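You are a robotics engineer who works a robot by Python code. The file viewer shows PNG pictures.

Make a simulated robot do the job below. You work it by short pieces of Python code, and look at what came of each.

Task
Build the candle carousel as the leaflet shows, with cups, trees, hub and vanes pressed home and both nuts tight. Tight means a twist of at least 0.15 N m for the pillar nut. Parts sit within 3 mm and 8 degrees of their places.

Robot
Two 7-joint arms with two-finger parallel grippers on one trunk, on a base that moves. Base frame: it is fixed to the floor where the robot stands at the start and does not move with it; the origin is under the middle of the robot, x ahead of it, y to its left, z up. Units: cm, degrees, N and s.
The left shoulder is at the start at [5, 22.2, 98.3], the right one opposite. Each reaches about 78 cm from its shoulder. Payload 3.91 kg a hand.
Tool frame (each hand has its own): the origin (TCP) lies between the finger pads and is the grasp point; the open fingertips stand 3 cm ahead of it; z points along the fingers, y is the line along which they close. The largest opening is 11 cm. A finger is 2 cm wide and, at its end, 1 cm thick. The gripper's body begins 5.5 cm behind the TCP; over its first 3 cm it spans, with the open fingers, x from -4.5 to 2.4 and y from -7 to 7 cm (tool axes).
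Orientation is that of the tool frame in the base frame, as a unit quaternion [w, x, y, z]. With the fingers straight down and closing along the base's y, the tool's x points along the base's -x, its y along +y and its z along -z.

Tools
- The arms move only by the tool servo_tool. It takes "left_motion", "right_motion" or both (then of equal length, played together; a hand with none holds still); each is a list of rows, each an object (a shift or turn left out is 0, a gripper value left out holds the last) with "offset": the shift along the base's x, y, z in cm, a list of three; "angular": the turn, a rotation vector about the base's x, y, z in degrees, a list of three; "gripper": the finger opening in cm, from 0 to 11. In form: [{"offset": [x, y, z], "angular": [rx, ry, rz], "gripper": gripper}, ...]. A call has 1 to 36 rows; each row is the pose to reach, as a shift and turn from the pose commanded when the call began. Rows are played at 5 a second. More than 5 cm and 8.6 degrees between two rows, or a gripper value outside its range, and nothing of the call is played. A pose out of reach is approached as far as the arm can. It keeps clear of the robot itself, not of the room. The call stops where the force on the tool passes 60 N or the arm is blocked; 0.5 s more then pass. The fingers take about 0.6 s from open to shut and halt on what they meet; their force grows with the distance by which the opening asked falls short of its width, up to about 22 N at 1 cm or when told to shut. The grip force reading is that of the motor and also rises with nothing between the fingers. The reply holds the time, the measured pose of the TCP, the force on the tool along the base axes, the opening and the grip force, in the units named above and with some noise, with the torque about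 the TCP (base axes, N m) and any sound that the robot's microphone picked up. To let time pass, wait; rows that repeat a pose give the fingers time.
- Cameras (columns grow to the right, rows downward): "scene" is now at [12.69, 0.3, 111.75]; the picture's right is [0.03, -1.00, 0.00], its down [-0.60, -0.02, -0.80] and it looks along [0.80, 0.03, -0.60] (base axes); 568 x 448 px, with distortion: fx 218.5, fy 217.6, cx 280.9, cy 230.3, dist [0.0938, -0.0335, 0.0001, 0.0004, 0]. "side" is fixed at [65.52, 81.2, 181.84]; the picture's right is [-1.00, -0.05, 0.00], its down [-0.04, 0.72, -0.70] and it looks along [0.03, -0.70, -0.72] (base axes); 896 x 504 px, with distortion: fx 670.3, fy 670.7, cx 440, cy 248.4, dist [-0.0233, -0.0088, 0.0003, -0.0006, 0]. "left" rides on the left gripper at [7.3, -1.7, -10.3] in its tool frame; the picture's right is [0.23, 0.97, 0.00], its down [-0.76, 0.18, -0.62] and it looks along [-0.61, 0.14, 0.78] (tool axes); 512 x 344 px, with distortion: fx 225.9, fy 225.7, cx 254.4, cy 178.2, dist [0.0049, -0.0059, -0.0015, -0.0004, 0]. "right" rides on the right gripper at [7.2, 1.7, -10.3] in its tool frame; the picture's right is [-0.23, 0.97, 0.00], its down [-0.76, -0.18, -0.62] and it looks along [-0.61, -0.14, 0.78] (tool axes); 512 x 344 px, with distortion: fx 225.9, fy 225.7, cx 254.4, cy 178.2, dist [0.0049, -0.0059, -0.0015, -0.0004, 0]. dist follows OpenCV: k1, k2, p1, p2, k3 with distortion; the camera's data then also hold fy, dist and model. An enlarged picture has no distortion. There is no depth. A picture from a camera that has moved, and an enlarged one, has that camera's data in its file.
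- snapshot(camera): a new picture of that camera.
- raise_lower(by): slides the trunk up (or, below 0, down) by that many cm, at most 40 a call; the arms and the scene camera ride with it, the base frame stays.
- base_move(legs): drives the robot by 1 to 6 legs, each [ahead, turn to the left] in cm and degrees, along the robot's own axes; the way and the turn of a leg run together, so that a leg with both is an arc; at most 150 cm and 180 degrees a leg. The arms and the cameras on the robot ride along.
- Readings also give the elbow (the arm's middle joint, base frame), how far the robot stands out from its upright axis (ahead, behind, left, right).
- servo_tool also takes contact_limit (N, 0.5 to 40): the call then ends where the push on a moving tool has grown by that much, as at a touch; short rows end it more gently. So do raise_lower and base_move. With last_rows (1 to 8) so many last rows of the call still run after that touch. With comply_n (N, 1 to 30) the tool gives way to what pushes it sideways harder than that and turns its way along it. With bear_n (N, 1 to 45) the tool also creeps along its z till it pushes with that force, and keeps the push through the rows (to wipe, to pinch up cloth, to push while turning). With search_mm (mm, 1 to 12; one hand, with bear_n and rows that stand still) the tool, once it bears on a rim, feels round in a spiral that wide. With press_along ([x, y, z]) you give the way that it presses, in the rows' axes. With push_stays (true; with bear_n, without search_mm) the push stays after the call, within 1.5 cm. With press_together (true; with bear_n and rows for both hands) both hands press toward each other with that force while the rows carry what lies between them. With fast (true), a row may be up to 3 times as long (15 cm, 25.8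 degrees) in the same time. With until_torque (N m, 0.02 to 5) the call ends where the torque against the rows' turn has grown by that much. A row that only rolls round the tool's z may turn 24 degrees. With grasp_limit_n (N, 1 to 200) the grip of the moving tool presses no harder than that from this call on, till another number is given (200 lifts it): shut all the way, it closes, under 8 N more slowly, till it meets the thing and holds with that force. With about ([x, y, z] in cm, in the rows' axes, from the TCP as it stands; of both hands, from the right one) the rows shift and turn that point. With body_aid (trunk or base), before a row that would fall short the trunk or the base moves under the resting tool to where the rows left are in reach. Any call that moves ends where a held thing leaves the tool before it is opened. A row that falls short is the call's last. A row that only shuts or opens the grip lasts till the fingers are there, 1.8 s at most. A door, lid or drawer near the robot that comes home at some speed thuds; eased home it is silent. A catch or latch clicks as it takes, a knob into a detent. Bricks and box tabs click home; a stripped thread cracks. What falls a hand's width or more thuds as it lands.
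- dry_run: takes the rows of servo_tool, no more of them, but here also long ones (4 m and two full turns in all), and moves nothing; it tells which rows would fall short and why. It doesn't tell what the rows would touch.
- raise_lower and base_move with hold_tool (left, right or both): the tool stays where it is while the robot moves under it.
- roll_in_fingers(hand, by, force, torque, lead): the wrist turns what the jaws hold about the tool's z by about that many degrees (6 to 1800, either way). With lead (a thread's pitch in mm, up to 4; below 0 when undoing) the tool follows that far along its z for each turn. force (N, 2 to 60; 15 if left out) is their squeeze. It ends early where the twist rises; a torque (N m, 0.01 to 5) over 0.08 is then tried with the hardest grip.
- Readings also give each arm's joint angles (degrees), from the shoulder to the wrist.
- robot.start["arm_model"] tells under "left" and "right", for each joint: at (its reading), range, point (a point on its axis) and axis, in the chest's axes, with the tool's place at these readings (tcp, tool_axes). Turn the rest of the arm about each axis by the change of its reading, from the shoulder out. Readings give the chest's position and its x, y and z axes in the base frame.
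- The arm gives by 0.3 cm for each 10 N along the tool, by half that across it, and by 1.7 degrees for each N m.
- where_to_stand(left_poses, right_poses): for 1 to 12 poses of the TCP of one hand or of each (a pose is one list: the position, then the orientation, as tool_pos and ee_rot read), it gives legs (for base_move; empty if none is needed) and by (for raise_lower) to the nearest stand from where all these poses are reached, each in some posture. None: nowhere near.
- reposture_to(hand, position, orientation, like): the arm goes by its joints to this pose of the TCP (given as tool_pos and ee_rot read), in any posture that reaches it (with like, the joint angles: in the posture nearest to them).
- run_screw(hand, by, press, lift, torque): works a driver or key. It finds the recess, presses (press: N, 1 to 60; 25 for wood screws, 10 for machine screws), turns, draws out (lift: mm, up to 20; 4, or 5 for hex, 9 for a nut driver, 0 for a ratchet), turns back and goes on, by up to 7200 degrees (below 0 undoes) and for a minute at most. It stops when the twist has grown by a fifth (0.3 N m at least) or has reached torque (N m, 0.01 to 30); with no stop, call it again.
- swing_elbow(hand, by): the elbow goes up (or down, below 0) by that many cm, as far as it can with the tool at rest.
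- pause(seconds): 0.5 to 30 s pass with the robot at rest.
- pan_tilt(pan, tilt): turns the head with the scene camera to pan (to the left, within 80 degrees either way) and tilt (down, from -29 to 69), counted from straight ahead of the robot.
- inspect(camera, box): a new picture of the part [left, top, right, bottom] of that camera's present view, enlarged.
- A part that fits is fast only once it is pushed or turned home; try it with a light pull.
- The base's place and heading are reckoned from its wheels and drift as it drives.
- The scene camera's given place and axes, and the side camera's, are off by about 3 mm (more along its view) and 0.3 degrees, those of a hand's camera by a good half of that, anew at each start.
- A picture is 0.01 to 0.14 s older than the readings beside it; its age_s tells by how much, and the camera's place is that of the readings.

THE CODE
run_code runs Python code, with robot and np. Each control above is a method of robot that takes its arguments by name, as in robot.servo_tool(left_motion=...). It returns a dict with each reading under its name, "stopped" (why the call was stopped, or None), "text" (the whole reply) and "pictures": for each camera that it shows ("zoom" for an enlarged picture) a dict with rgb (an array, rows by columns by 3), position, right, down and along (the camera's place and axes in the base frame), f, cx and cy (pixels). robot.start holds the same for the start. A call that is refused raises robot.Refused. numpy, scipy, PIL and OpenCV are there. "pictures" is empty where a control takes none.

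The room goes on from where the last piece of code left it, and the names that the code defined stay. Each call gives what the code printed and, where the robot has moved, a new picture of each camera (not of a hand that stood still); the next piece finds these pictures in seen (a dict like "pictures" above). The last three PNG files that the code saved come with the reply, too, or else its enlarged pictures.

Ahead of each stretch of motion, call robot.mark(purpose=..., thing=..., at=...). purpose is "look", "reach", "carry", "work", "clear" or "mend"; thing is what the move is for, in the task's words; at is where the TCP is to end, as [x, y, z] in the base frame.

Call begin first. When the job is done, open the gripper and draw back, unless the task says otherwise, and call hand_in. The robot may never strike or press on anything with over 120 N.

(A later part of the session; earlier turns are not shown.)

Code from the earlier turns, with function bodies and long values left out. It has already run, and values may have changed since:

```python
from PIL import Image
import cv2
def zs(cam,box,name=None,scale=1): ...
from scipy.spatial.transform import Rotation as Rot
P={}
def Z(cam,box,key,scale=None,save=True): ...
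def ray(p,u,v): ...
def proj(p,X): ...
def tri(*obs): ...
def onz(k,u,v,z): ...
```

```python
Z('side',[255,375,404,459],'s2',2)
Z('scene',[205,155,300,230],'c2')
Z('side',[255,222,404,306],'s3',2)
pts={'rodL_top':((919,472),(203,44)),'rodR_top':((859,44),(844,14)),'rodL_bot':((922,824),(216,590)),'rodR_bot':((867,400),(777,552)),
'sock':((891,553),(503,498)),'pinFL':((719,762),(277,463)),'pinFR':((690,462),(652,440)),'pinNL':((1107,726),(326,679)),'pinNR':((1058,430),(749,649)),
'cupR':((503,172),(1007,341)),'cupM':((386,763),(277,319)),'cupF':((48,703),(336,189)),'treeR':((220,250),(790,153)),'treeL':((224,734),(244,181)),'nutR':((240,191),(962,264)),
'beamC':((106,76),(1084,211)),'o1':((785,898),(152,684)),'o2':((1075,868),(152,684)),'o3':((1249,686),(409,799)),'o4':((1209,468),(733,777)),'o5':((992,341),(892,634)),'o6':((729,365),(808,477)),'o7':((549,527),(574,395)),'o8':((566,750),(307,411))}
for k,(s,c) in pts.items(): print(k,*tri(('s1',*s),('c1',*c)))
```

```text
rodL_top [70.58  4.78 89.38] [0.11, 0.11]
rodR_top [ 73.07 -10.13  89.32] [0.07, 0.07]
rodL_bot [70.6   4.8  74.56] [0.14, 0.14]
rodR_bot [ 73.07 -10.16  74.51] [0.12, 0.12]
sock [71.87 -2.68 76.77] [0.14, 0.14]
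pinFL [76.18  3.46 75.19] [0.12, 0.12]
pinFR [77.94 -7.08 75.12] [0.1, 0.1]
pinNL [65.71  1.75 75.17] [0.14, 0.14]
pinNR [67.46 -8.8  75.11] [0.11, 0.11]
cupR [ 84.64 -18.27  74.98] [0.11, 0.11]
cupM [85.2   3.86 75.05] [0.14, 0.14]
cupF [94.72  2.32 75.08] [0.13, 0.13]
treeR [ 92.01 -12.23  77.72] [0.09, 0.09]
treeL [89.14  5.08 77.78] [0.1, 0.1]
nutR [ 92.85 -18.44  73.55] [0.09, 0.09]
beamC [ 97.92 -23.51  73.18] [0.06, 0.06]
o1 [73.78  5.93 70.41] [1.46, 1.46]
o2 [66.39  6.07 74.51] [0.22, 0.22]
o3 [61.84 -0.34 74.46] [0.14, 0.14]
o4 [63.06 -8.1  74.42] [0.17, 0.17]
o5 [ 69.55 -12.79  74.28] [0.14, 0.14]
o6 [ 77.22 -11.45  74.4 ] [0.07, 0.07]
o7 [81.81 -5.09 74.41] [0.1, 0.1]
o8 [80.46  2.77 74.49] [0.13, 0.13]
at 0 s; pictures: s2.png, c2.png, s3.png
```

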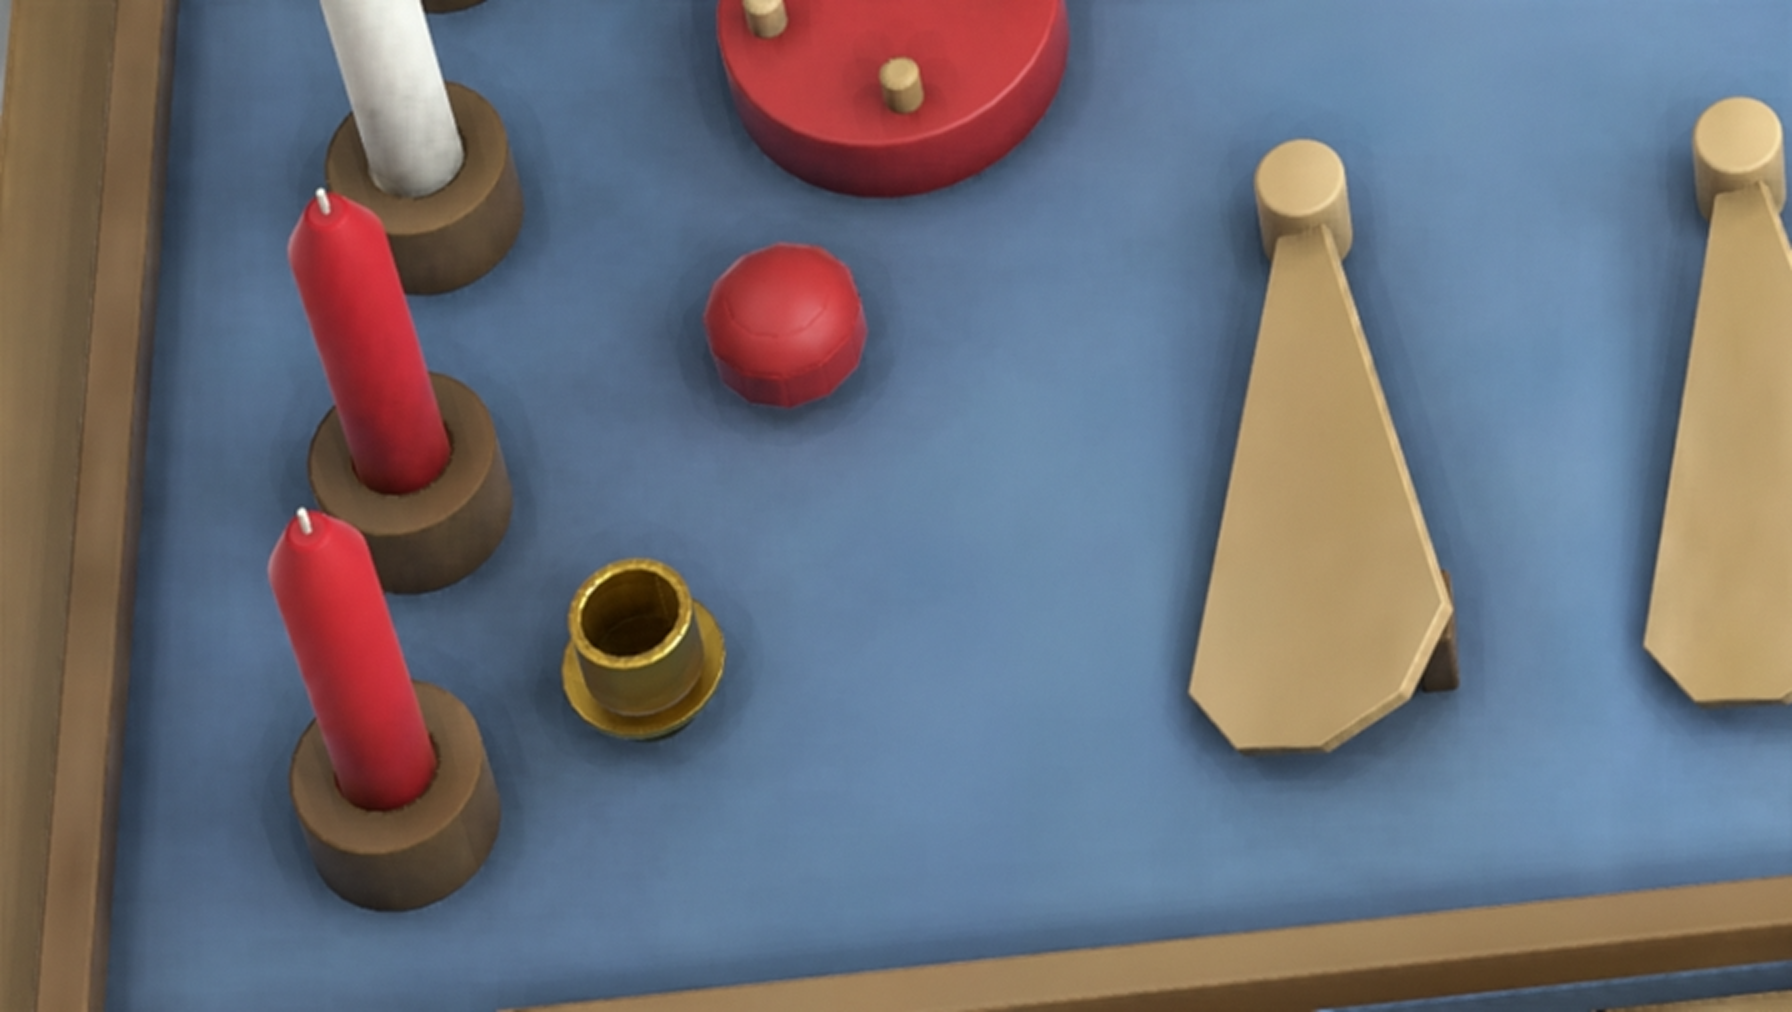

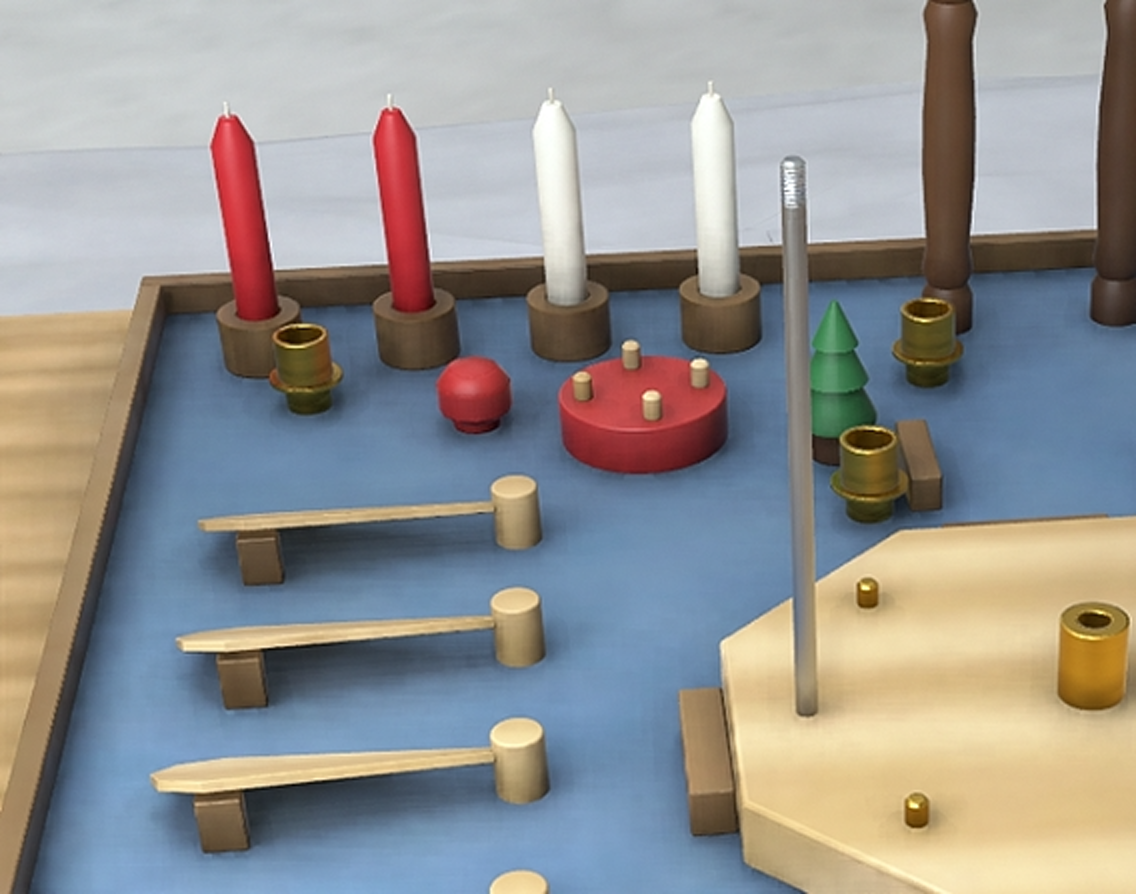

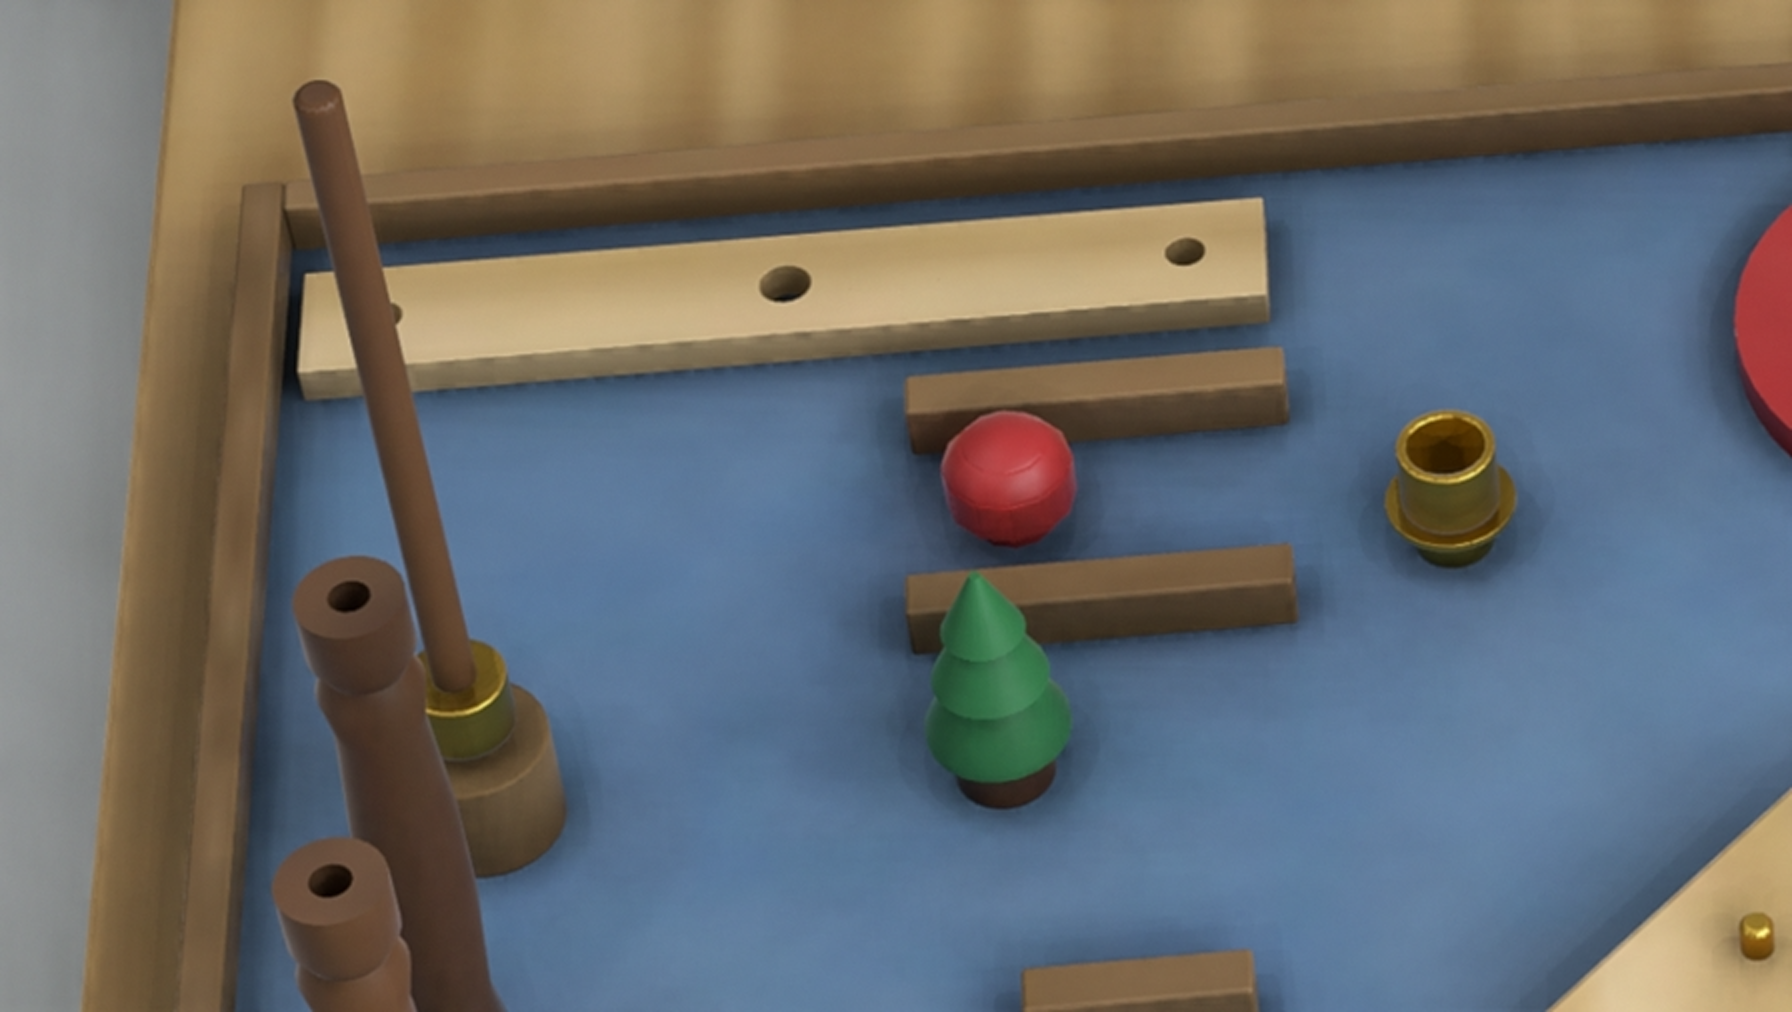

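```python
Z('scene',[280,128,375,203],'c3')
Z('scene',[195,185,290,260],'c4')
Z('side',[350,370,499,454],'s4',2)
```

```text
at 0 s; pictures: c3.png, c4.png, s4.png
```

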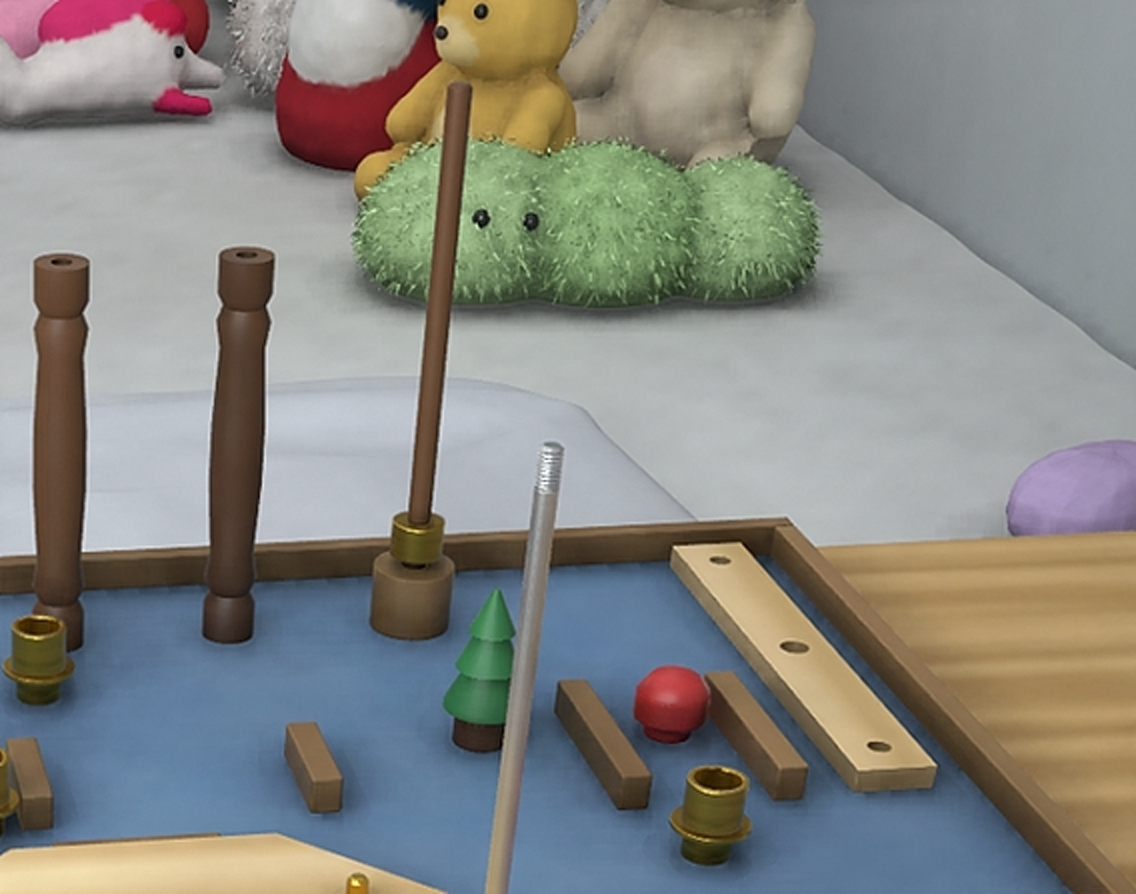

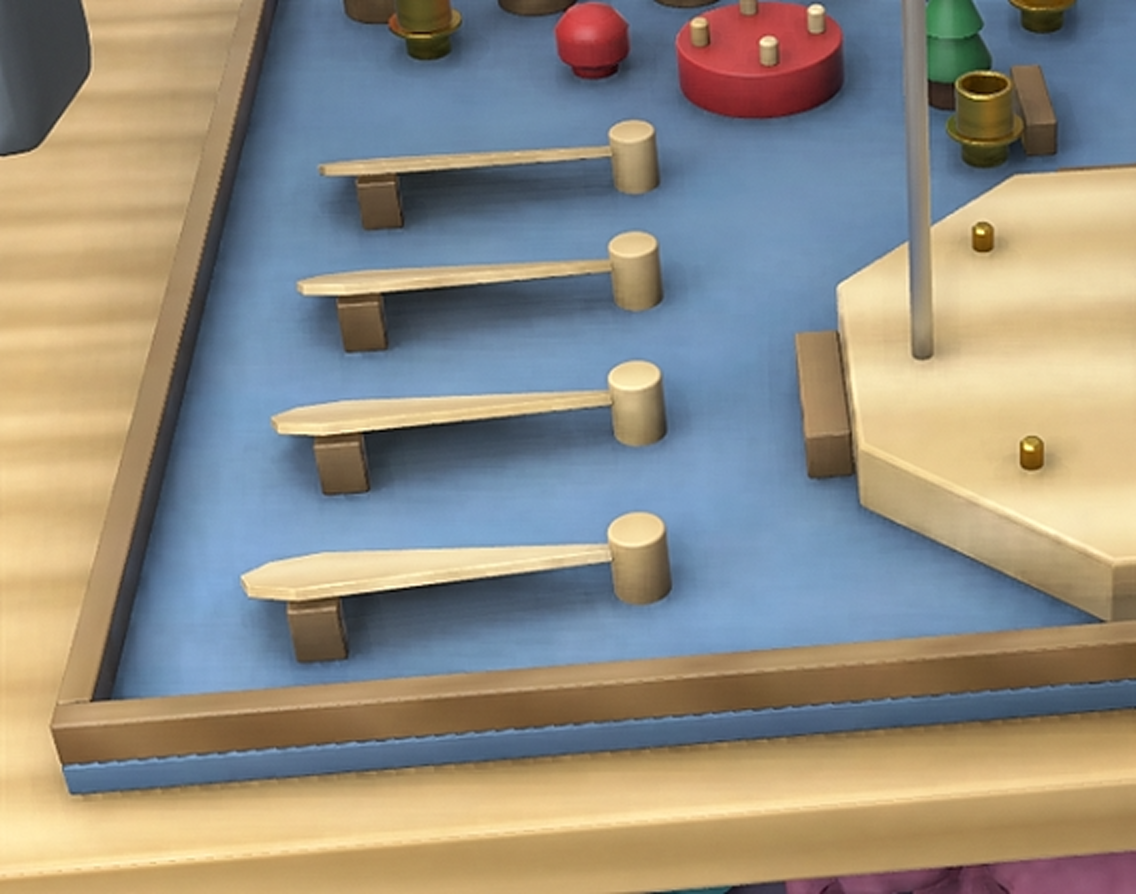

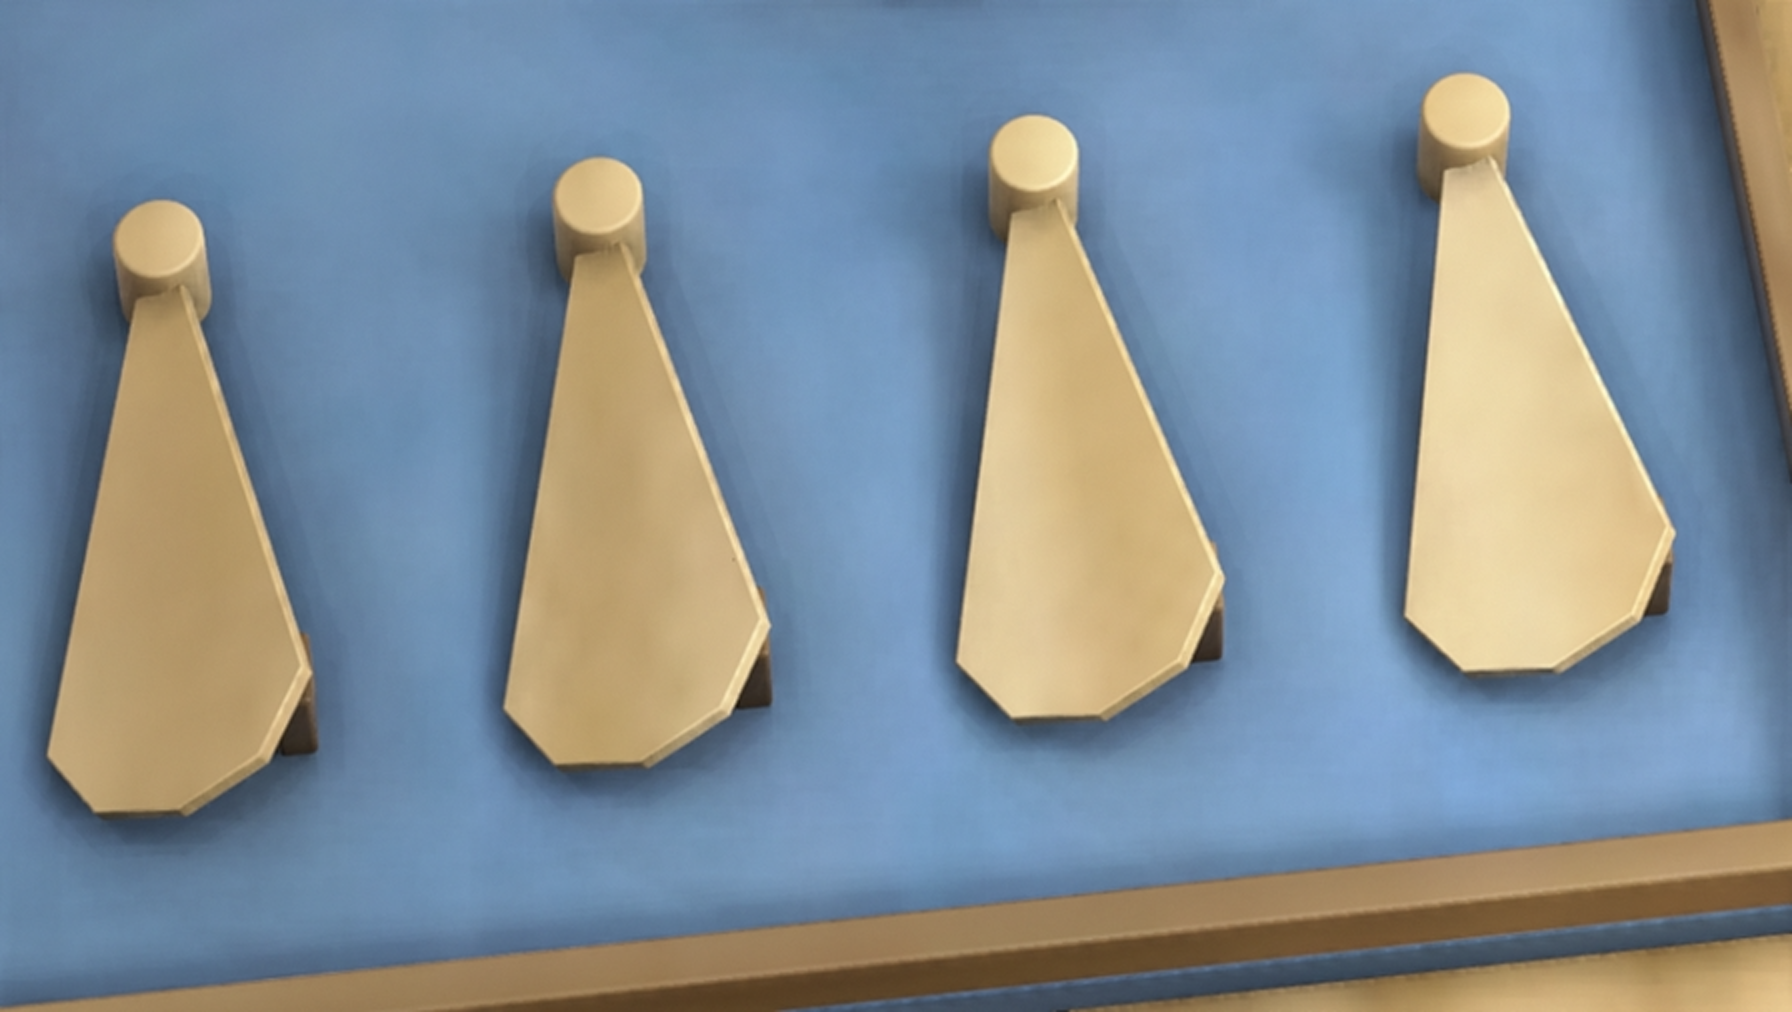

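```python
Z('scene',[315,170,410,245],'c5')
Z('side',[255,315,404,399],'s5',2)
Z('side',[440,180,896,504],'s6',1.5)
print(robot.start['arm_model'])
```

```text
{'left': {'at': [113.57, 42.43, -73.98, 104.01, -63.07, 115.16, -109.69], 'range': [[-66.0, 170.0], [-23.0, 147.0], [-147.0, 147.0], [2.0, 144.0], [-164.0, 164.0], [-115.0, 115.0], [-172.0, 172.0]], 'point': [[5.0, 15.78, 0.0], [5.0, 22.22, 0.0], [11.04, 28.25, 2.64], [26.1, 40.88, 9.81], [30.47, 34.0, 14.55], [36.46, 17.32, 22.88], [36.46, 17.32, 17.38]], 'axis': [[0.0, -1.0, 0.0], [-0.3999, 0.0, 0.9166], [-0.6766, -0.6746, -0.2952], [0.555, -0.2037, -0.8066], [-0.3058, 0.8517, -0.4255], [0.9411, 0.3382, 0.0006], [-0.0007, 0.0001, 1.0]], 'slides': [False, False, False, False, False, False, False], 'tcp': [36.47, 17.32, 3.88], 'tool_axes': [[-1.0, -0.0014, -0.0007], [-0.0014, 1.0, -0.0001], [0.0007, -0.0001, -1.0]]}, 'right': {'at': [116.45, 45.59, -75.99, 105.22, -61.0, 115.16, -111.39], 'range': [[-66.0, 170.0], [-23.0, 147.0], [-147.0, 147.0], [2.0, 144.0], [-164.0, 164.0], [-115.0, 115.0], [-172.0, 172.0]], 'point': [[5.0, -15.78, 0.0], [5.0, -22.22, 0.0], [10.59, -28.6, 2.78], [24.67, -42.12, 10.33], [29.19, -35.38, 15.12], [35.66, -18.88, 23.45], [35.66, -18.88, 17.95]], 'axis': [[0.0, -1.0, 0.0], [0.4454, 0.0, -0.8953], [0.6266, -0.7143, 0.3117], [-0.587, -0.1694, 0.7917], [0.3302, 0.8427, 0.4252], [-0.9311, 0.3648, 0.0001], [0.0, 0.0001, -1.0]], 'slides': [False, False, False, False, False, False, False], 'tcp': [35.66, -18.88, 4.45], 'tool_axes': [[-1.0, 0.0001, 0.0], [0.0001, 1.0, 0.0001], [0.0, 0.0001, -1.0]]}}
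at 0 s; pictures: c5.png, s5.png, s6.png
```

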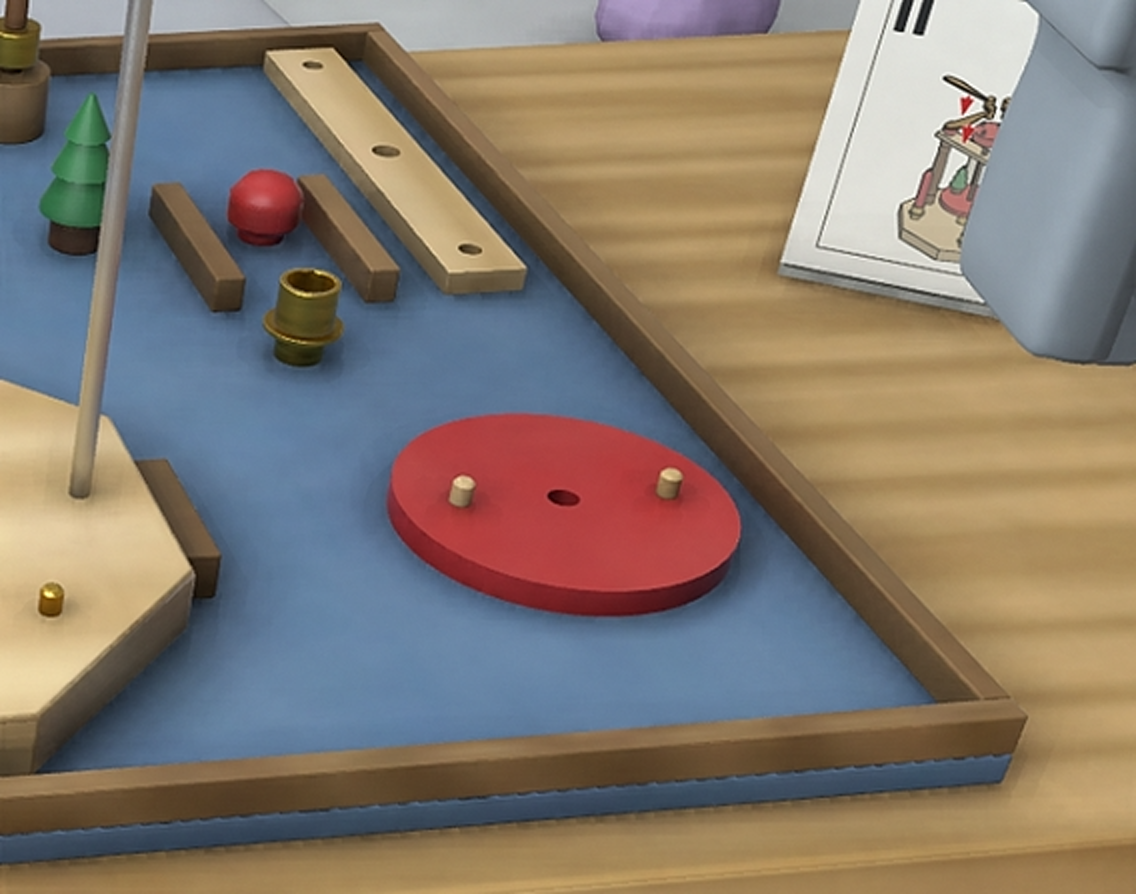

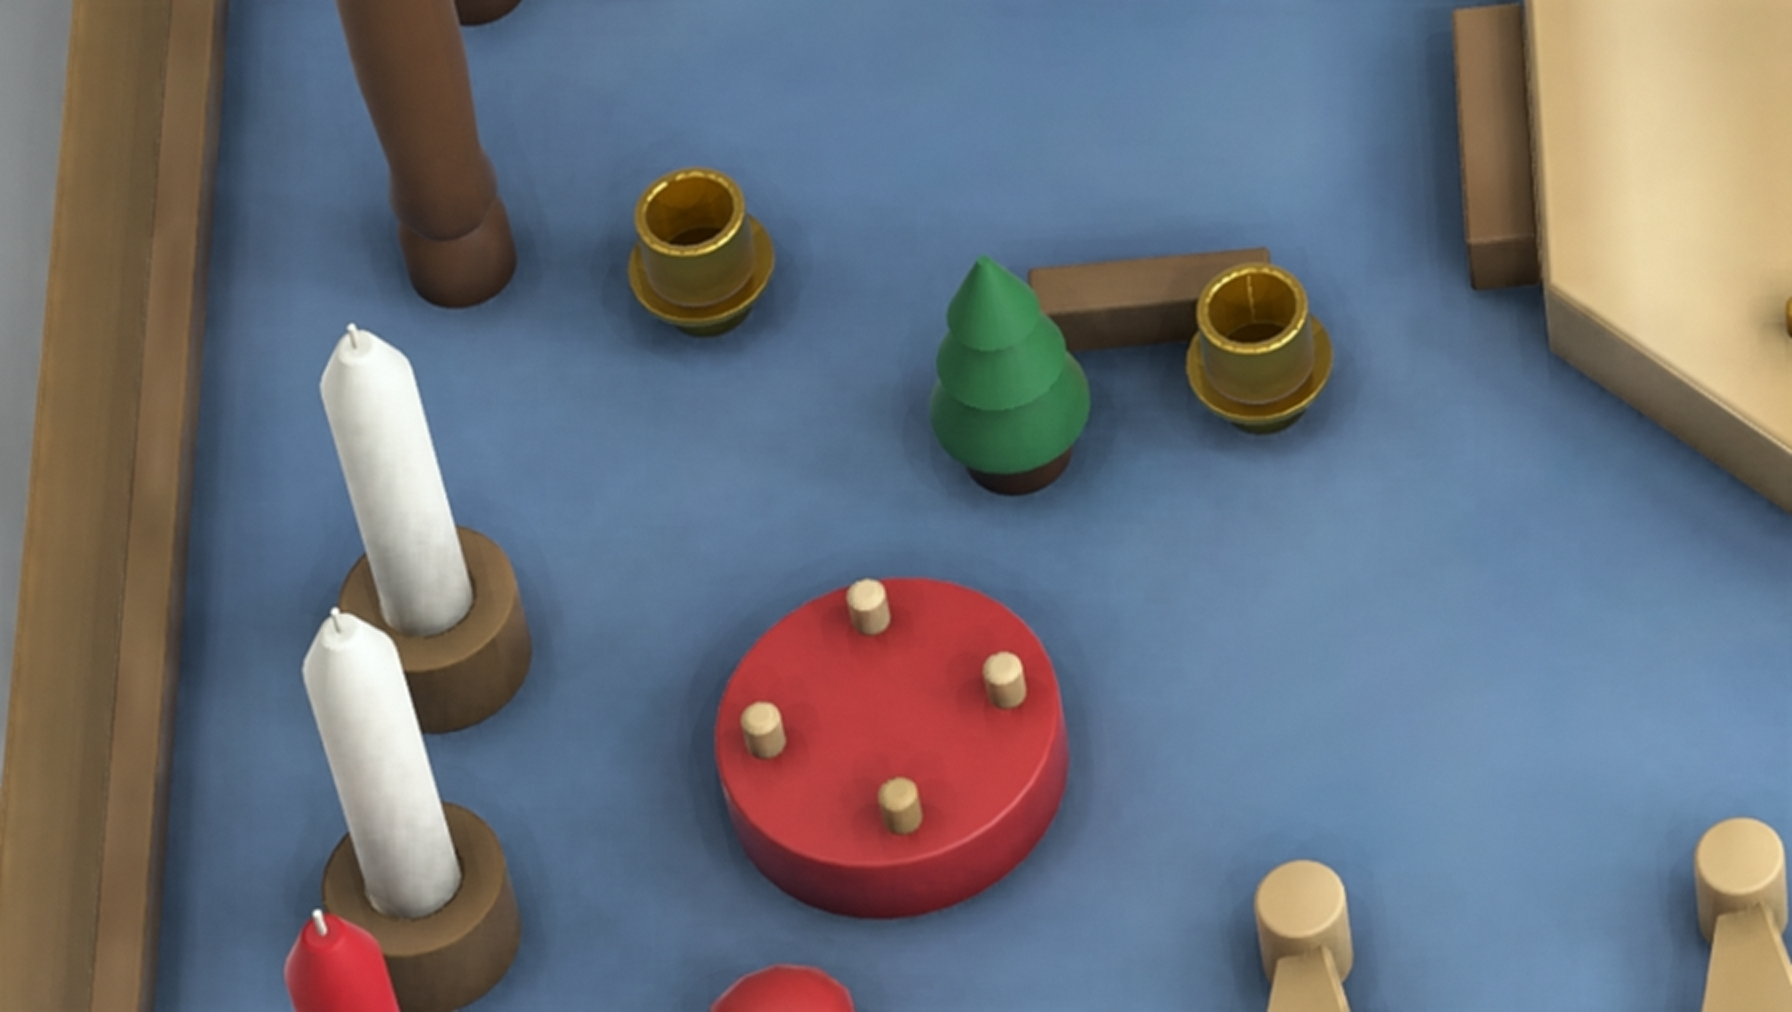

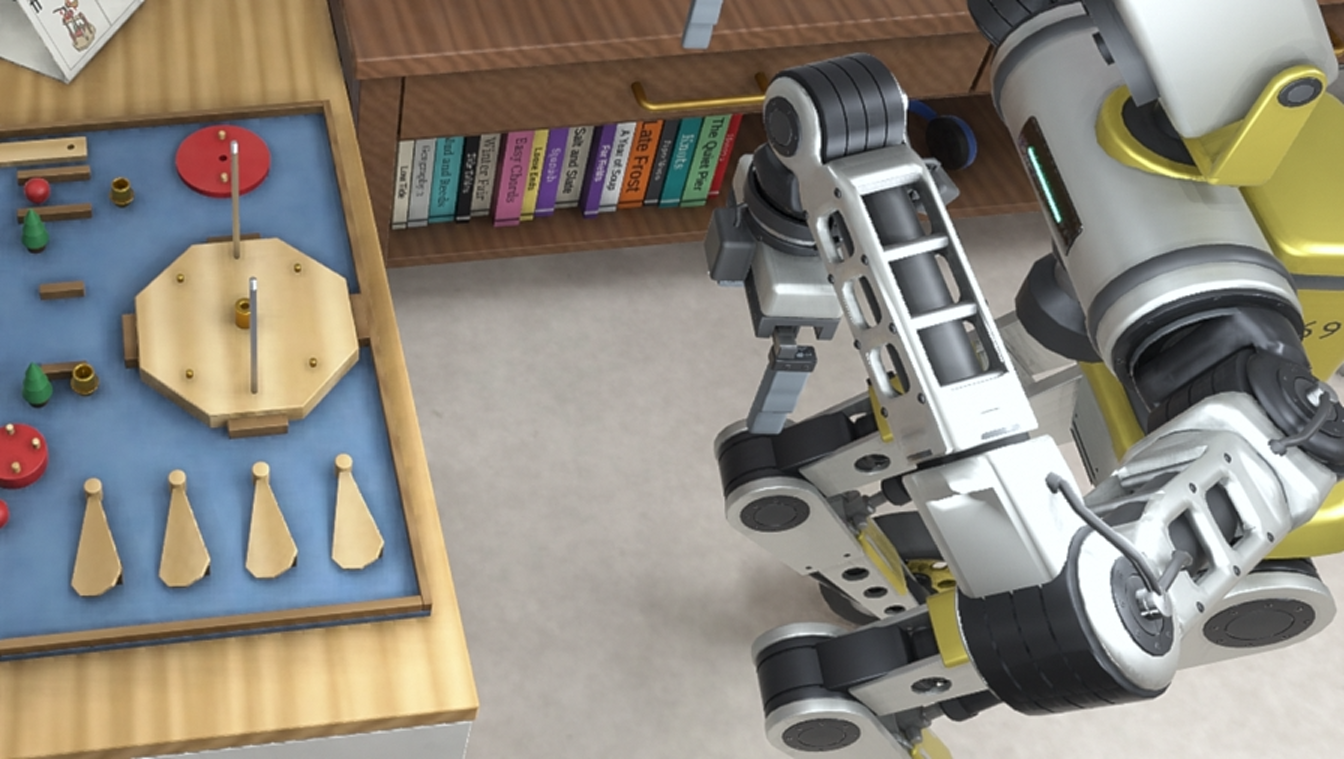

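```python
P['side0']=robot.start['pictures']['side'];P['scene0']=robot.start['pictures']['scene']
obs={'cupL':(('s2',631,613),('c2',301,334)),'nutL':(('s2',786,325),('c2',474,392)),
'candR1':(('s2',303,511),('c2',225,104)),'candR2':(('s2',321,191),('c2',390,96)),'candW1':(('s5',335,611),('c2',550,90)),'candW2':(('s5',351,327),('c2',711,83)),
'holdR1':(('s2',386,771),('c2',258,311)),'holdR2':(('s2',402,456),('c2',414,302)),
'hubp1':(('s5',867,593),('c2',699,364)),'hubp2':(('s5',1002,666),('c2',652,397)),'hubp3':(('s5',899,792),('c2',582,378)),'hubp4':(('s5',761,715),('c2',631,346)),
'vane1':(('s4',159,237),('c4',632,132)),'vane2':(('s4',598,195),('c4',634,244)),'vane3':(('s4',1034,152),('c4',635,375)),'vane4':(('s4',1465,110),('c4',637,529)),
'pilL':(('s3',330,880),('c3',62,261)),'pilR':(('s3',349,596),('c3',246,254)),'spin':(('s3',318,96),('c3',459,86)),
'beamN':(('s3',1184,251),('c3',879,746)),'beamC':(('s3',785,283),('c3',794,647)),
'beam_c1':(('s3',1263,199),('c3',936,766)),'beam_c2':(('s3',1269,294),('c3',858,769)),'beam_c2b':(('s3',1269,321),('c3',858,790)),'beam_c3':(('s3',299,372),('c3',672,546)),'beam_c4':(('s3',305,274),('c3',742,543)),
'disc':(('s1',824,92),('c5',563,497)),'dp1':(('s1',828,147),('c5',463,483)),'dp2':(('s1',821,14),('c5',671,475)),
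'rail1':(('s3',1283,348),('c3',807,766)),'rail1b':(('s3',1289,422),('c3',777,799)),
'tableNL':(('side0',530,486),('scene0',169,262)),'sideb':(('side0',479,204),('scene0',425,237)),'sidebleg':(('side0',478,215),('scene0',431,252)),
'leafTL':(('side0',284,106),('scene0',408,107)),'leafBL':(('side0',352,213),('scene0',381,191)),'leafBR':(('side0',437,124),('scene0',532,219)),
}
X0={}
for k,(s,c) in pts.items(): X0[k]=tri(('s1',*s),('c1',*c))[0]
for k,o in obs.items():
    X,e=tri(*o); X0[k]=X; print(k,X,e)
for uv in [(530,486),(457,100),(247,503),(283,110)]: print(uv,onz('side0',*uv,71.5).round(1))
for uv in [(479,204),(452,87),(740,178)]: print('sb',uv,onz('side0',*uv,X0['sideb'][2]).round(1))
```

```text
cupL [91.85 22.78 75.1 ] [0.11, 0.11]
nutL [90.74 17.02 73.68] [0.12, 0.12]
candR1 [95.11 25.04 81.59] [0.15, 0.15]
candR2 [95.99 19.87 81.59] [0.12, 0.12]
candW1 [96.84 14.75 81.56] [0.14, 0.14]
candW2 [97.72  9.57 81.53] [0.11, 0.11]
holdR1 [95.14 25.08 74.38] [0.09, 0.09]
holdR2 [95.99 19.92 74.4 ] [0.08, 0.08]
hubp1 [90.57  9.56 74.88] [0.13, 0.13]
hubp2 [88.21 10.81 74.85] [0.15, 0.15]
hubp3 [89.45 13.2  74.87] [0.14, 0.14]
hubp4 [91.84 11.91 74.88] [0.14, 0.14]
vane1 [83.05 14.43 74.33] [0.15, 0.15]
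vane2 [76.34 13.34 74.35] [0.13, 0.13]
vane3 [69.6  12.26 74.37] [0.15, 0.15]
vane4 [62.89 11.16 74.36] [0.17, 0.17]
pilL [99.02  1.75 85.61] [0.07, 0.07]
pilR [99.99 -4.18 85.6 ] [0.07, 0.07]
spin [101.05 -10.64  90.52] [0.06, 0.06]
beamN [ 90.5  -24.73  73.2 ] [0.05, 0.05]
beamC [ 97.9 -23.5  73.2] [0.06, 0.06]
beam_c1 [ 89.2  -26.22  73.17] [0.05, 0.05]
beam_c2 [ 88.74 -23.65  73.25] [0.04, 0.04]
beam_c2b [ 88.83 -23.79  72.43] [0.01, 0.01]
beam_c3 [106.57 -20.75  73.2 ] [0.05, 0.05]
beam_c4 [107.04 -23.4   73.14] [0.02, 0.02]
disc [ 75.34 -23.89  73.2 ] [0.07, 0.07]
dp1 [ 75.   -20.95  73.81] [0.08, 0.08]
dp2 [ 75.64 -26.79  73.78] [0.05, 0.05]
rail1 [ 88.21 -21.9   73.61] [0.05, 0.05]
rail1b [ 88.09 -21.11  72.48] [0.02, 0.02]
tableNL [52.47 30.1  71.19] [0.16, 0.16]
sideb [ 62.06 -37.55  73.99] [0.62, 0.62]
sidebleg [ 62.11 -40.84  68.12] [0.05, 0.05]
leafTL [105.89 -41.73  98.21] [0.11, 0.11]
leafBL [ 92.48 -35.81  72.13] [0.0, 0.0]
leafBR [ 73.97 -73.69  71.99] [0.23, 0.23]
(530, 486) [52.6 30.1 71.5]
(457, 100) [ 68.8 -86.2  71.5]
(247, 503) [100.3  35.5  71.5]
(283, 110) [118.6 -78.7  71.5]
sb (479, 204) [ 62.1 -38.5  74. ]
sb (452, 87) [ 70.4 -89.1  74. ]
sb (740, 178) [ -3.4 -51.5  74. ]
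at 0 s; pictures: none, as the robot has not moved
```

```python
def ony(k,u,v,y):
    o,d=ray(k,u,v); return o+d*(y-o[1])/d[1]
for y in (-12,-8,-4,0): print('Rknee',y,ony('s6',773,512,y).round(1),ony('s6',724,512,y).round(1))
for y in (12,16,20,24): print('Lknee',y,ony('s6',820,735,y).round(1),ony('s6',766,735,y).round(1),'hip',ony('s6',1260,620,y).round(1))
def Rtool(yaw,pitch=0):
    # fingers down; pitch>0: fingers point forward (along yaw); yaw: heading of tool's -x
    R0=np.diag([-1.,1,-1])
    return Rot.from_euler('z',yaw,degrees=True)*Rot.from_euler('y',-pitch,degrees=True)*Rot.from_matrix(R0)
def q(R):
    x,y,z,w=R.as_quat(); return [float(w),float(x),float(y),float(z)]
def pose(p,R): return [float(a) for a in p]+q(R)
print(Rtool(0,30).as_matrix().round(2))
for name,L,Rr in [('nuts',[pose([90.7,17,75.7],Rtool(9))],[pose([92.9,-18.4,75.7],Rtool(9))]),
   ('far',[pose([99,1.75,86],Rtool(0))],[pose([101,-10.6,91],Rtool(9))]),
   ('far45',[pose([99,1.75,84],Rtool(0,45))],[pose([101,-10.6,86],Rtool(9,45))])]:
    print(name,robot.where_to_stand(left_poses=L,right_poses=Rr)['text'])
```

```text
Rknee -12 [ 14.5 -12.   32.6] [ 19.8 -12.   32.1]
Rknee -8 [16.7 -8.  39. ] [21.8 -8.  38.6]
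Rknee -4 [18.9 -4.  45.4] [23.7 -4.  45. ]
Rknee 0 [21.1  0.  51.8] [25.7  0.  51.4]
Lknee 12 [13.4 12.  29.9] [18.7 12.  29.3] hip [-17.8  12.   56.9]
Lknee 16 [16.4 16.  38.7] [21.4 16.  38.1] hip [-13.   16.   64.2]
Lknee 20 [19.5 20.  47.5] [24.1 20.  47. ] hip [-8.2 20.  71.4]
Lknee 24 [22.5 24.  56.3] [26.8 24.  55.8] hip [-3.3 24.  78.6]
[[-0.87  0.    0.5 ]
 [ 0.    1.    0.  ]
 [-0.5   0.   -0.87]]
nuts legs: None
by: None
far legs: None
by: None
far45 legs: None
by: None
at 0 s; pictures: scene, side
```

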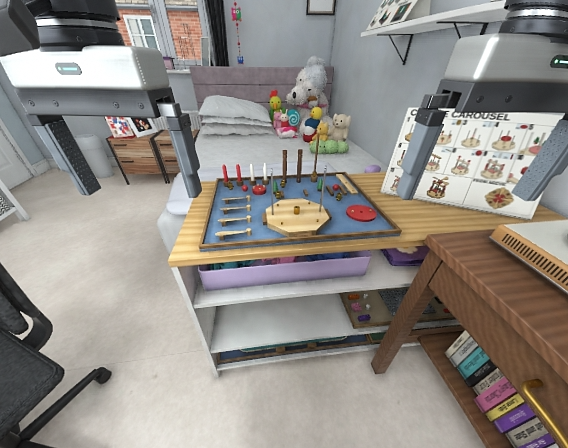

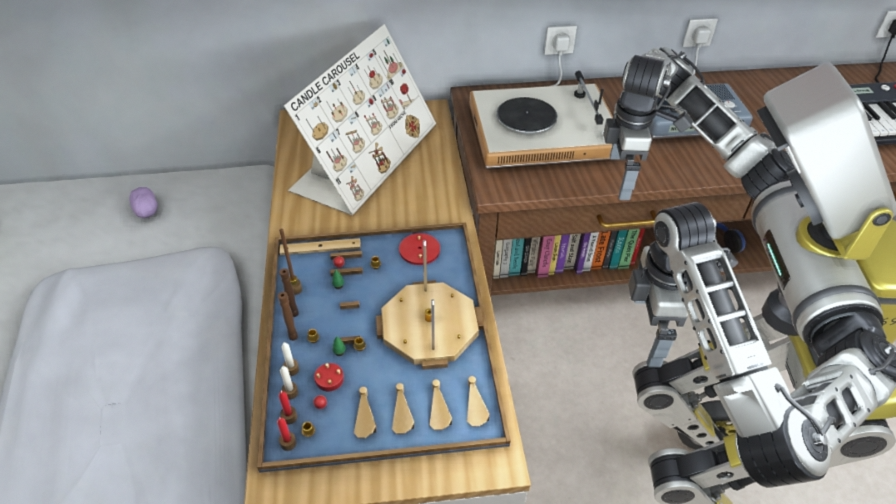

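```python
import time
def wts(L=None,Rr=None):
    kw={}
    if L: kw['left_poses']=L
    if Rr: kw['right_poses']=Rr
    t=time.time()
    r=robot.where_to_stand(**kw); return r['text'].replace('\n',' ')
print('sock',wts(Rr=[pose([72,-2.7,80],Rtool(9))]))
print('sockL',wts(L=[pose([72,-2.7,80],Rtool(9))]))
print('cupR',wts(Rr=[pose([84.6,-18.3,76.5],Rtool(9))]))
print('nutR',wts(Rr=[pose([92.9,-18.4,75.7],Rtool(9))]))
print('nutL',wts(L=[pose([90.7,17,75.7],Rtool(9))]))
for p in (20,45,70,90):
    print('spin',p,wts(Rr=[pose([101,-10.6,86],Rtool(9,p))]))
```

```text
sock legs: [[0.0, 18.4], [23.72, 0.0], [0.0, -18.4]] by: 0.0
sockL legs: [[0.0, -33.7], [27.04, 0.0], [0.0, 33.7]] by: 0.0
cupR legs: [[22.5, 0.0], [0.0, 30.0]] by: 0.0
nutR legs: [[0.0, -18.4], [23.72, 0.0], [0.0, 78.4]] by: 0.0
nutL legs: [[0.0, 18.4], [23.72, 0.0], [0.0, -78.4]] by: 0.0
spin 20 legs: [[0.0, -18.4], [23.72, 0.0], [0.0, 78.4]] by: 0.0
spin 45 legs: [[22.5, 0.0], [0.0, 60.0]] by: 0.0
spin 70 legs: [[22.5, 0.0], [0.0, 30.0]] by: 0.0
spin 90 legs: [[22.5, 0.0], [0.0, 30.0]] by: 0.0
at 0 s; pictures: scene, side
```

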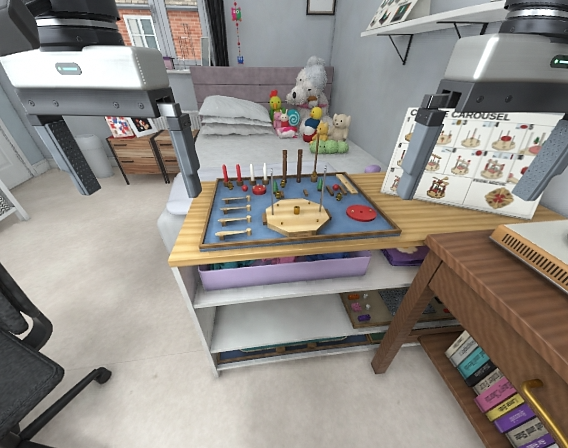

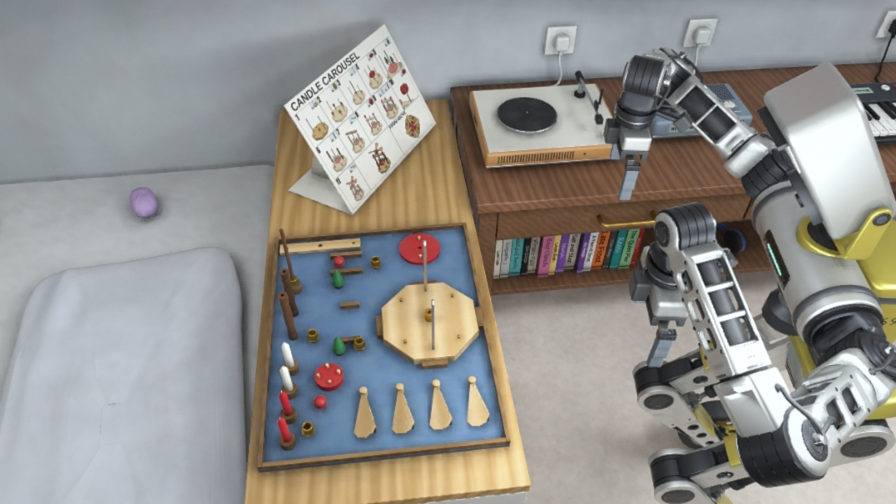

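```python
Z('side',[560,45,760,205],'g1',1.5)
Z('side',[570,215,780,375],'g2',1.5)
Z('scene',[0,0,260,205],'g3',2)
```

```text
at 0 s; pictures: g1.png, g2.png, g3.png
```

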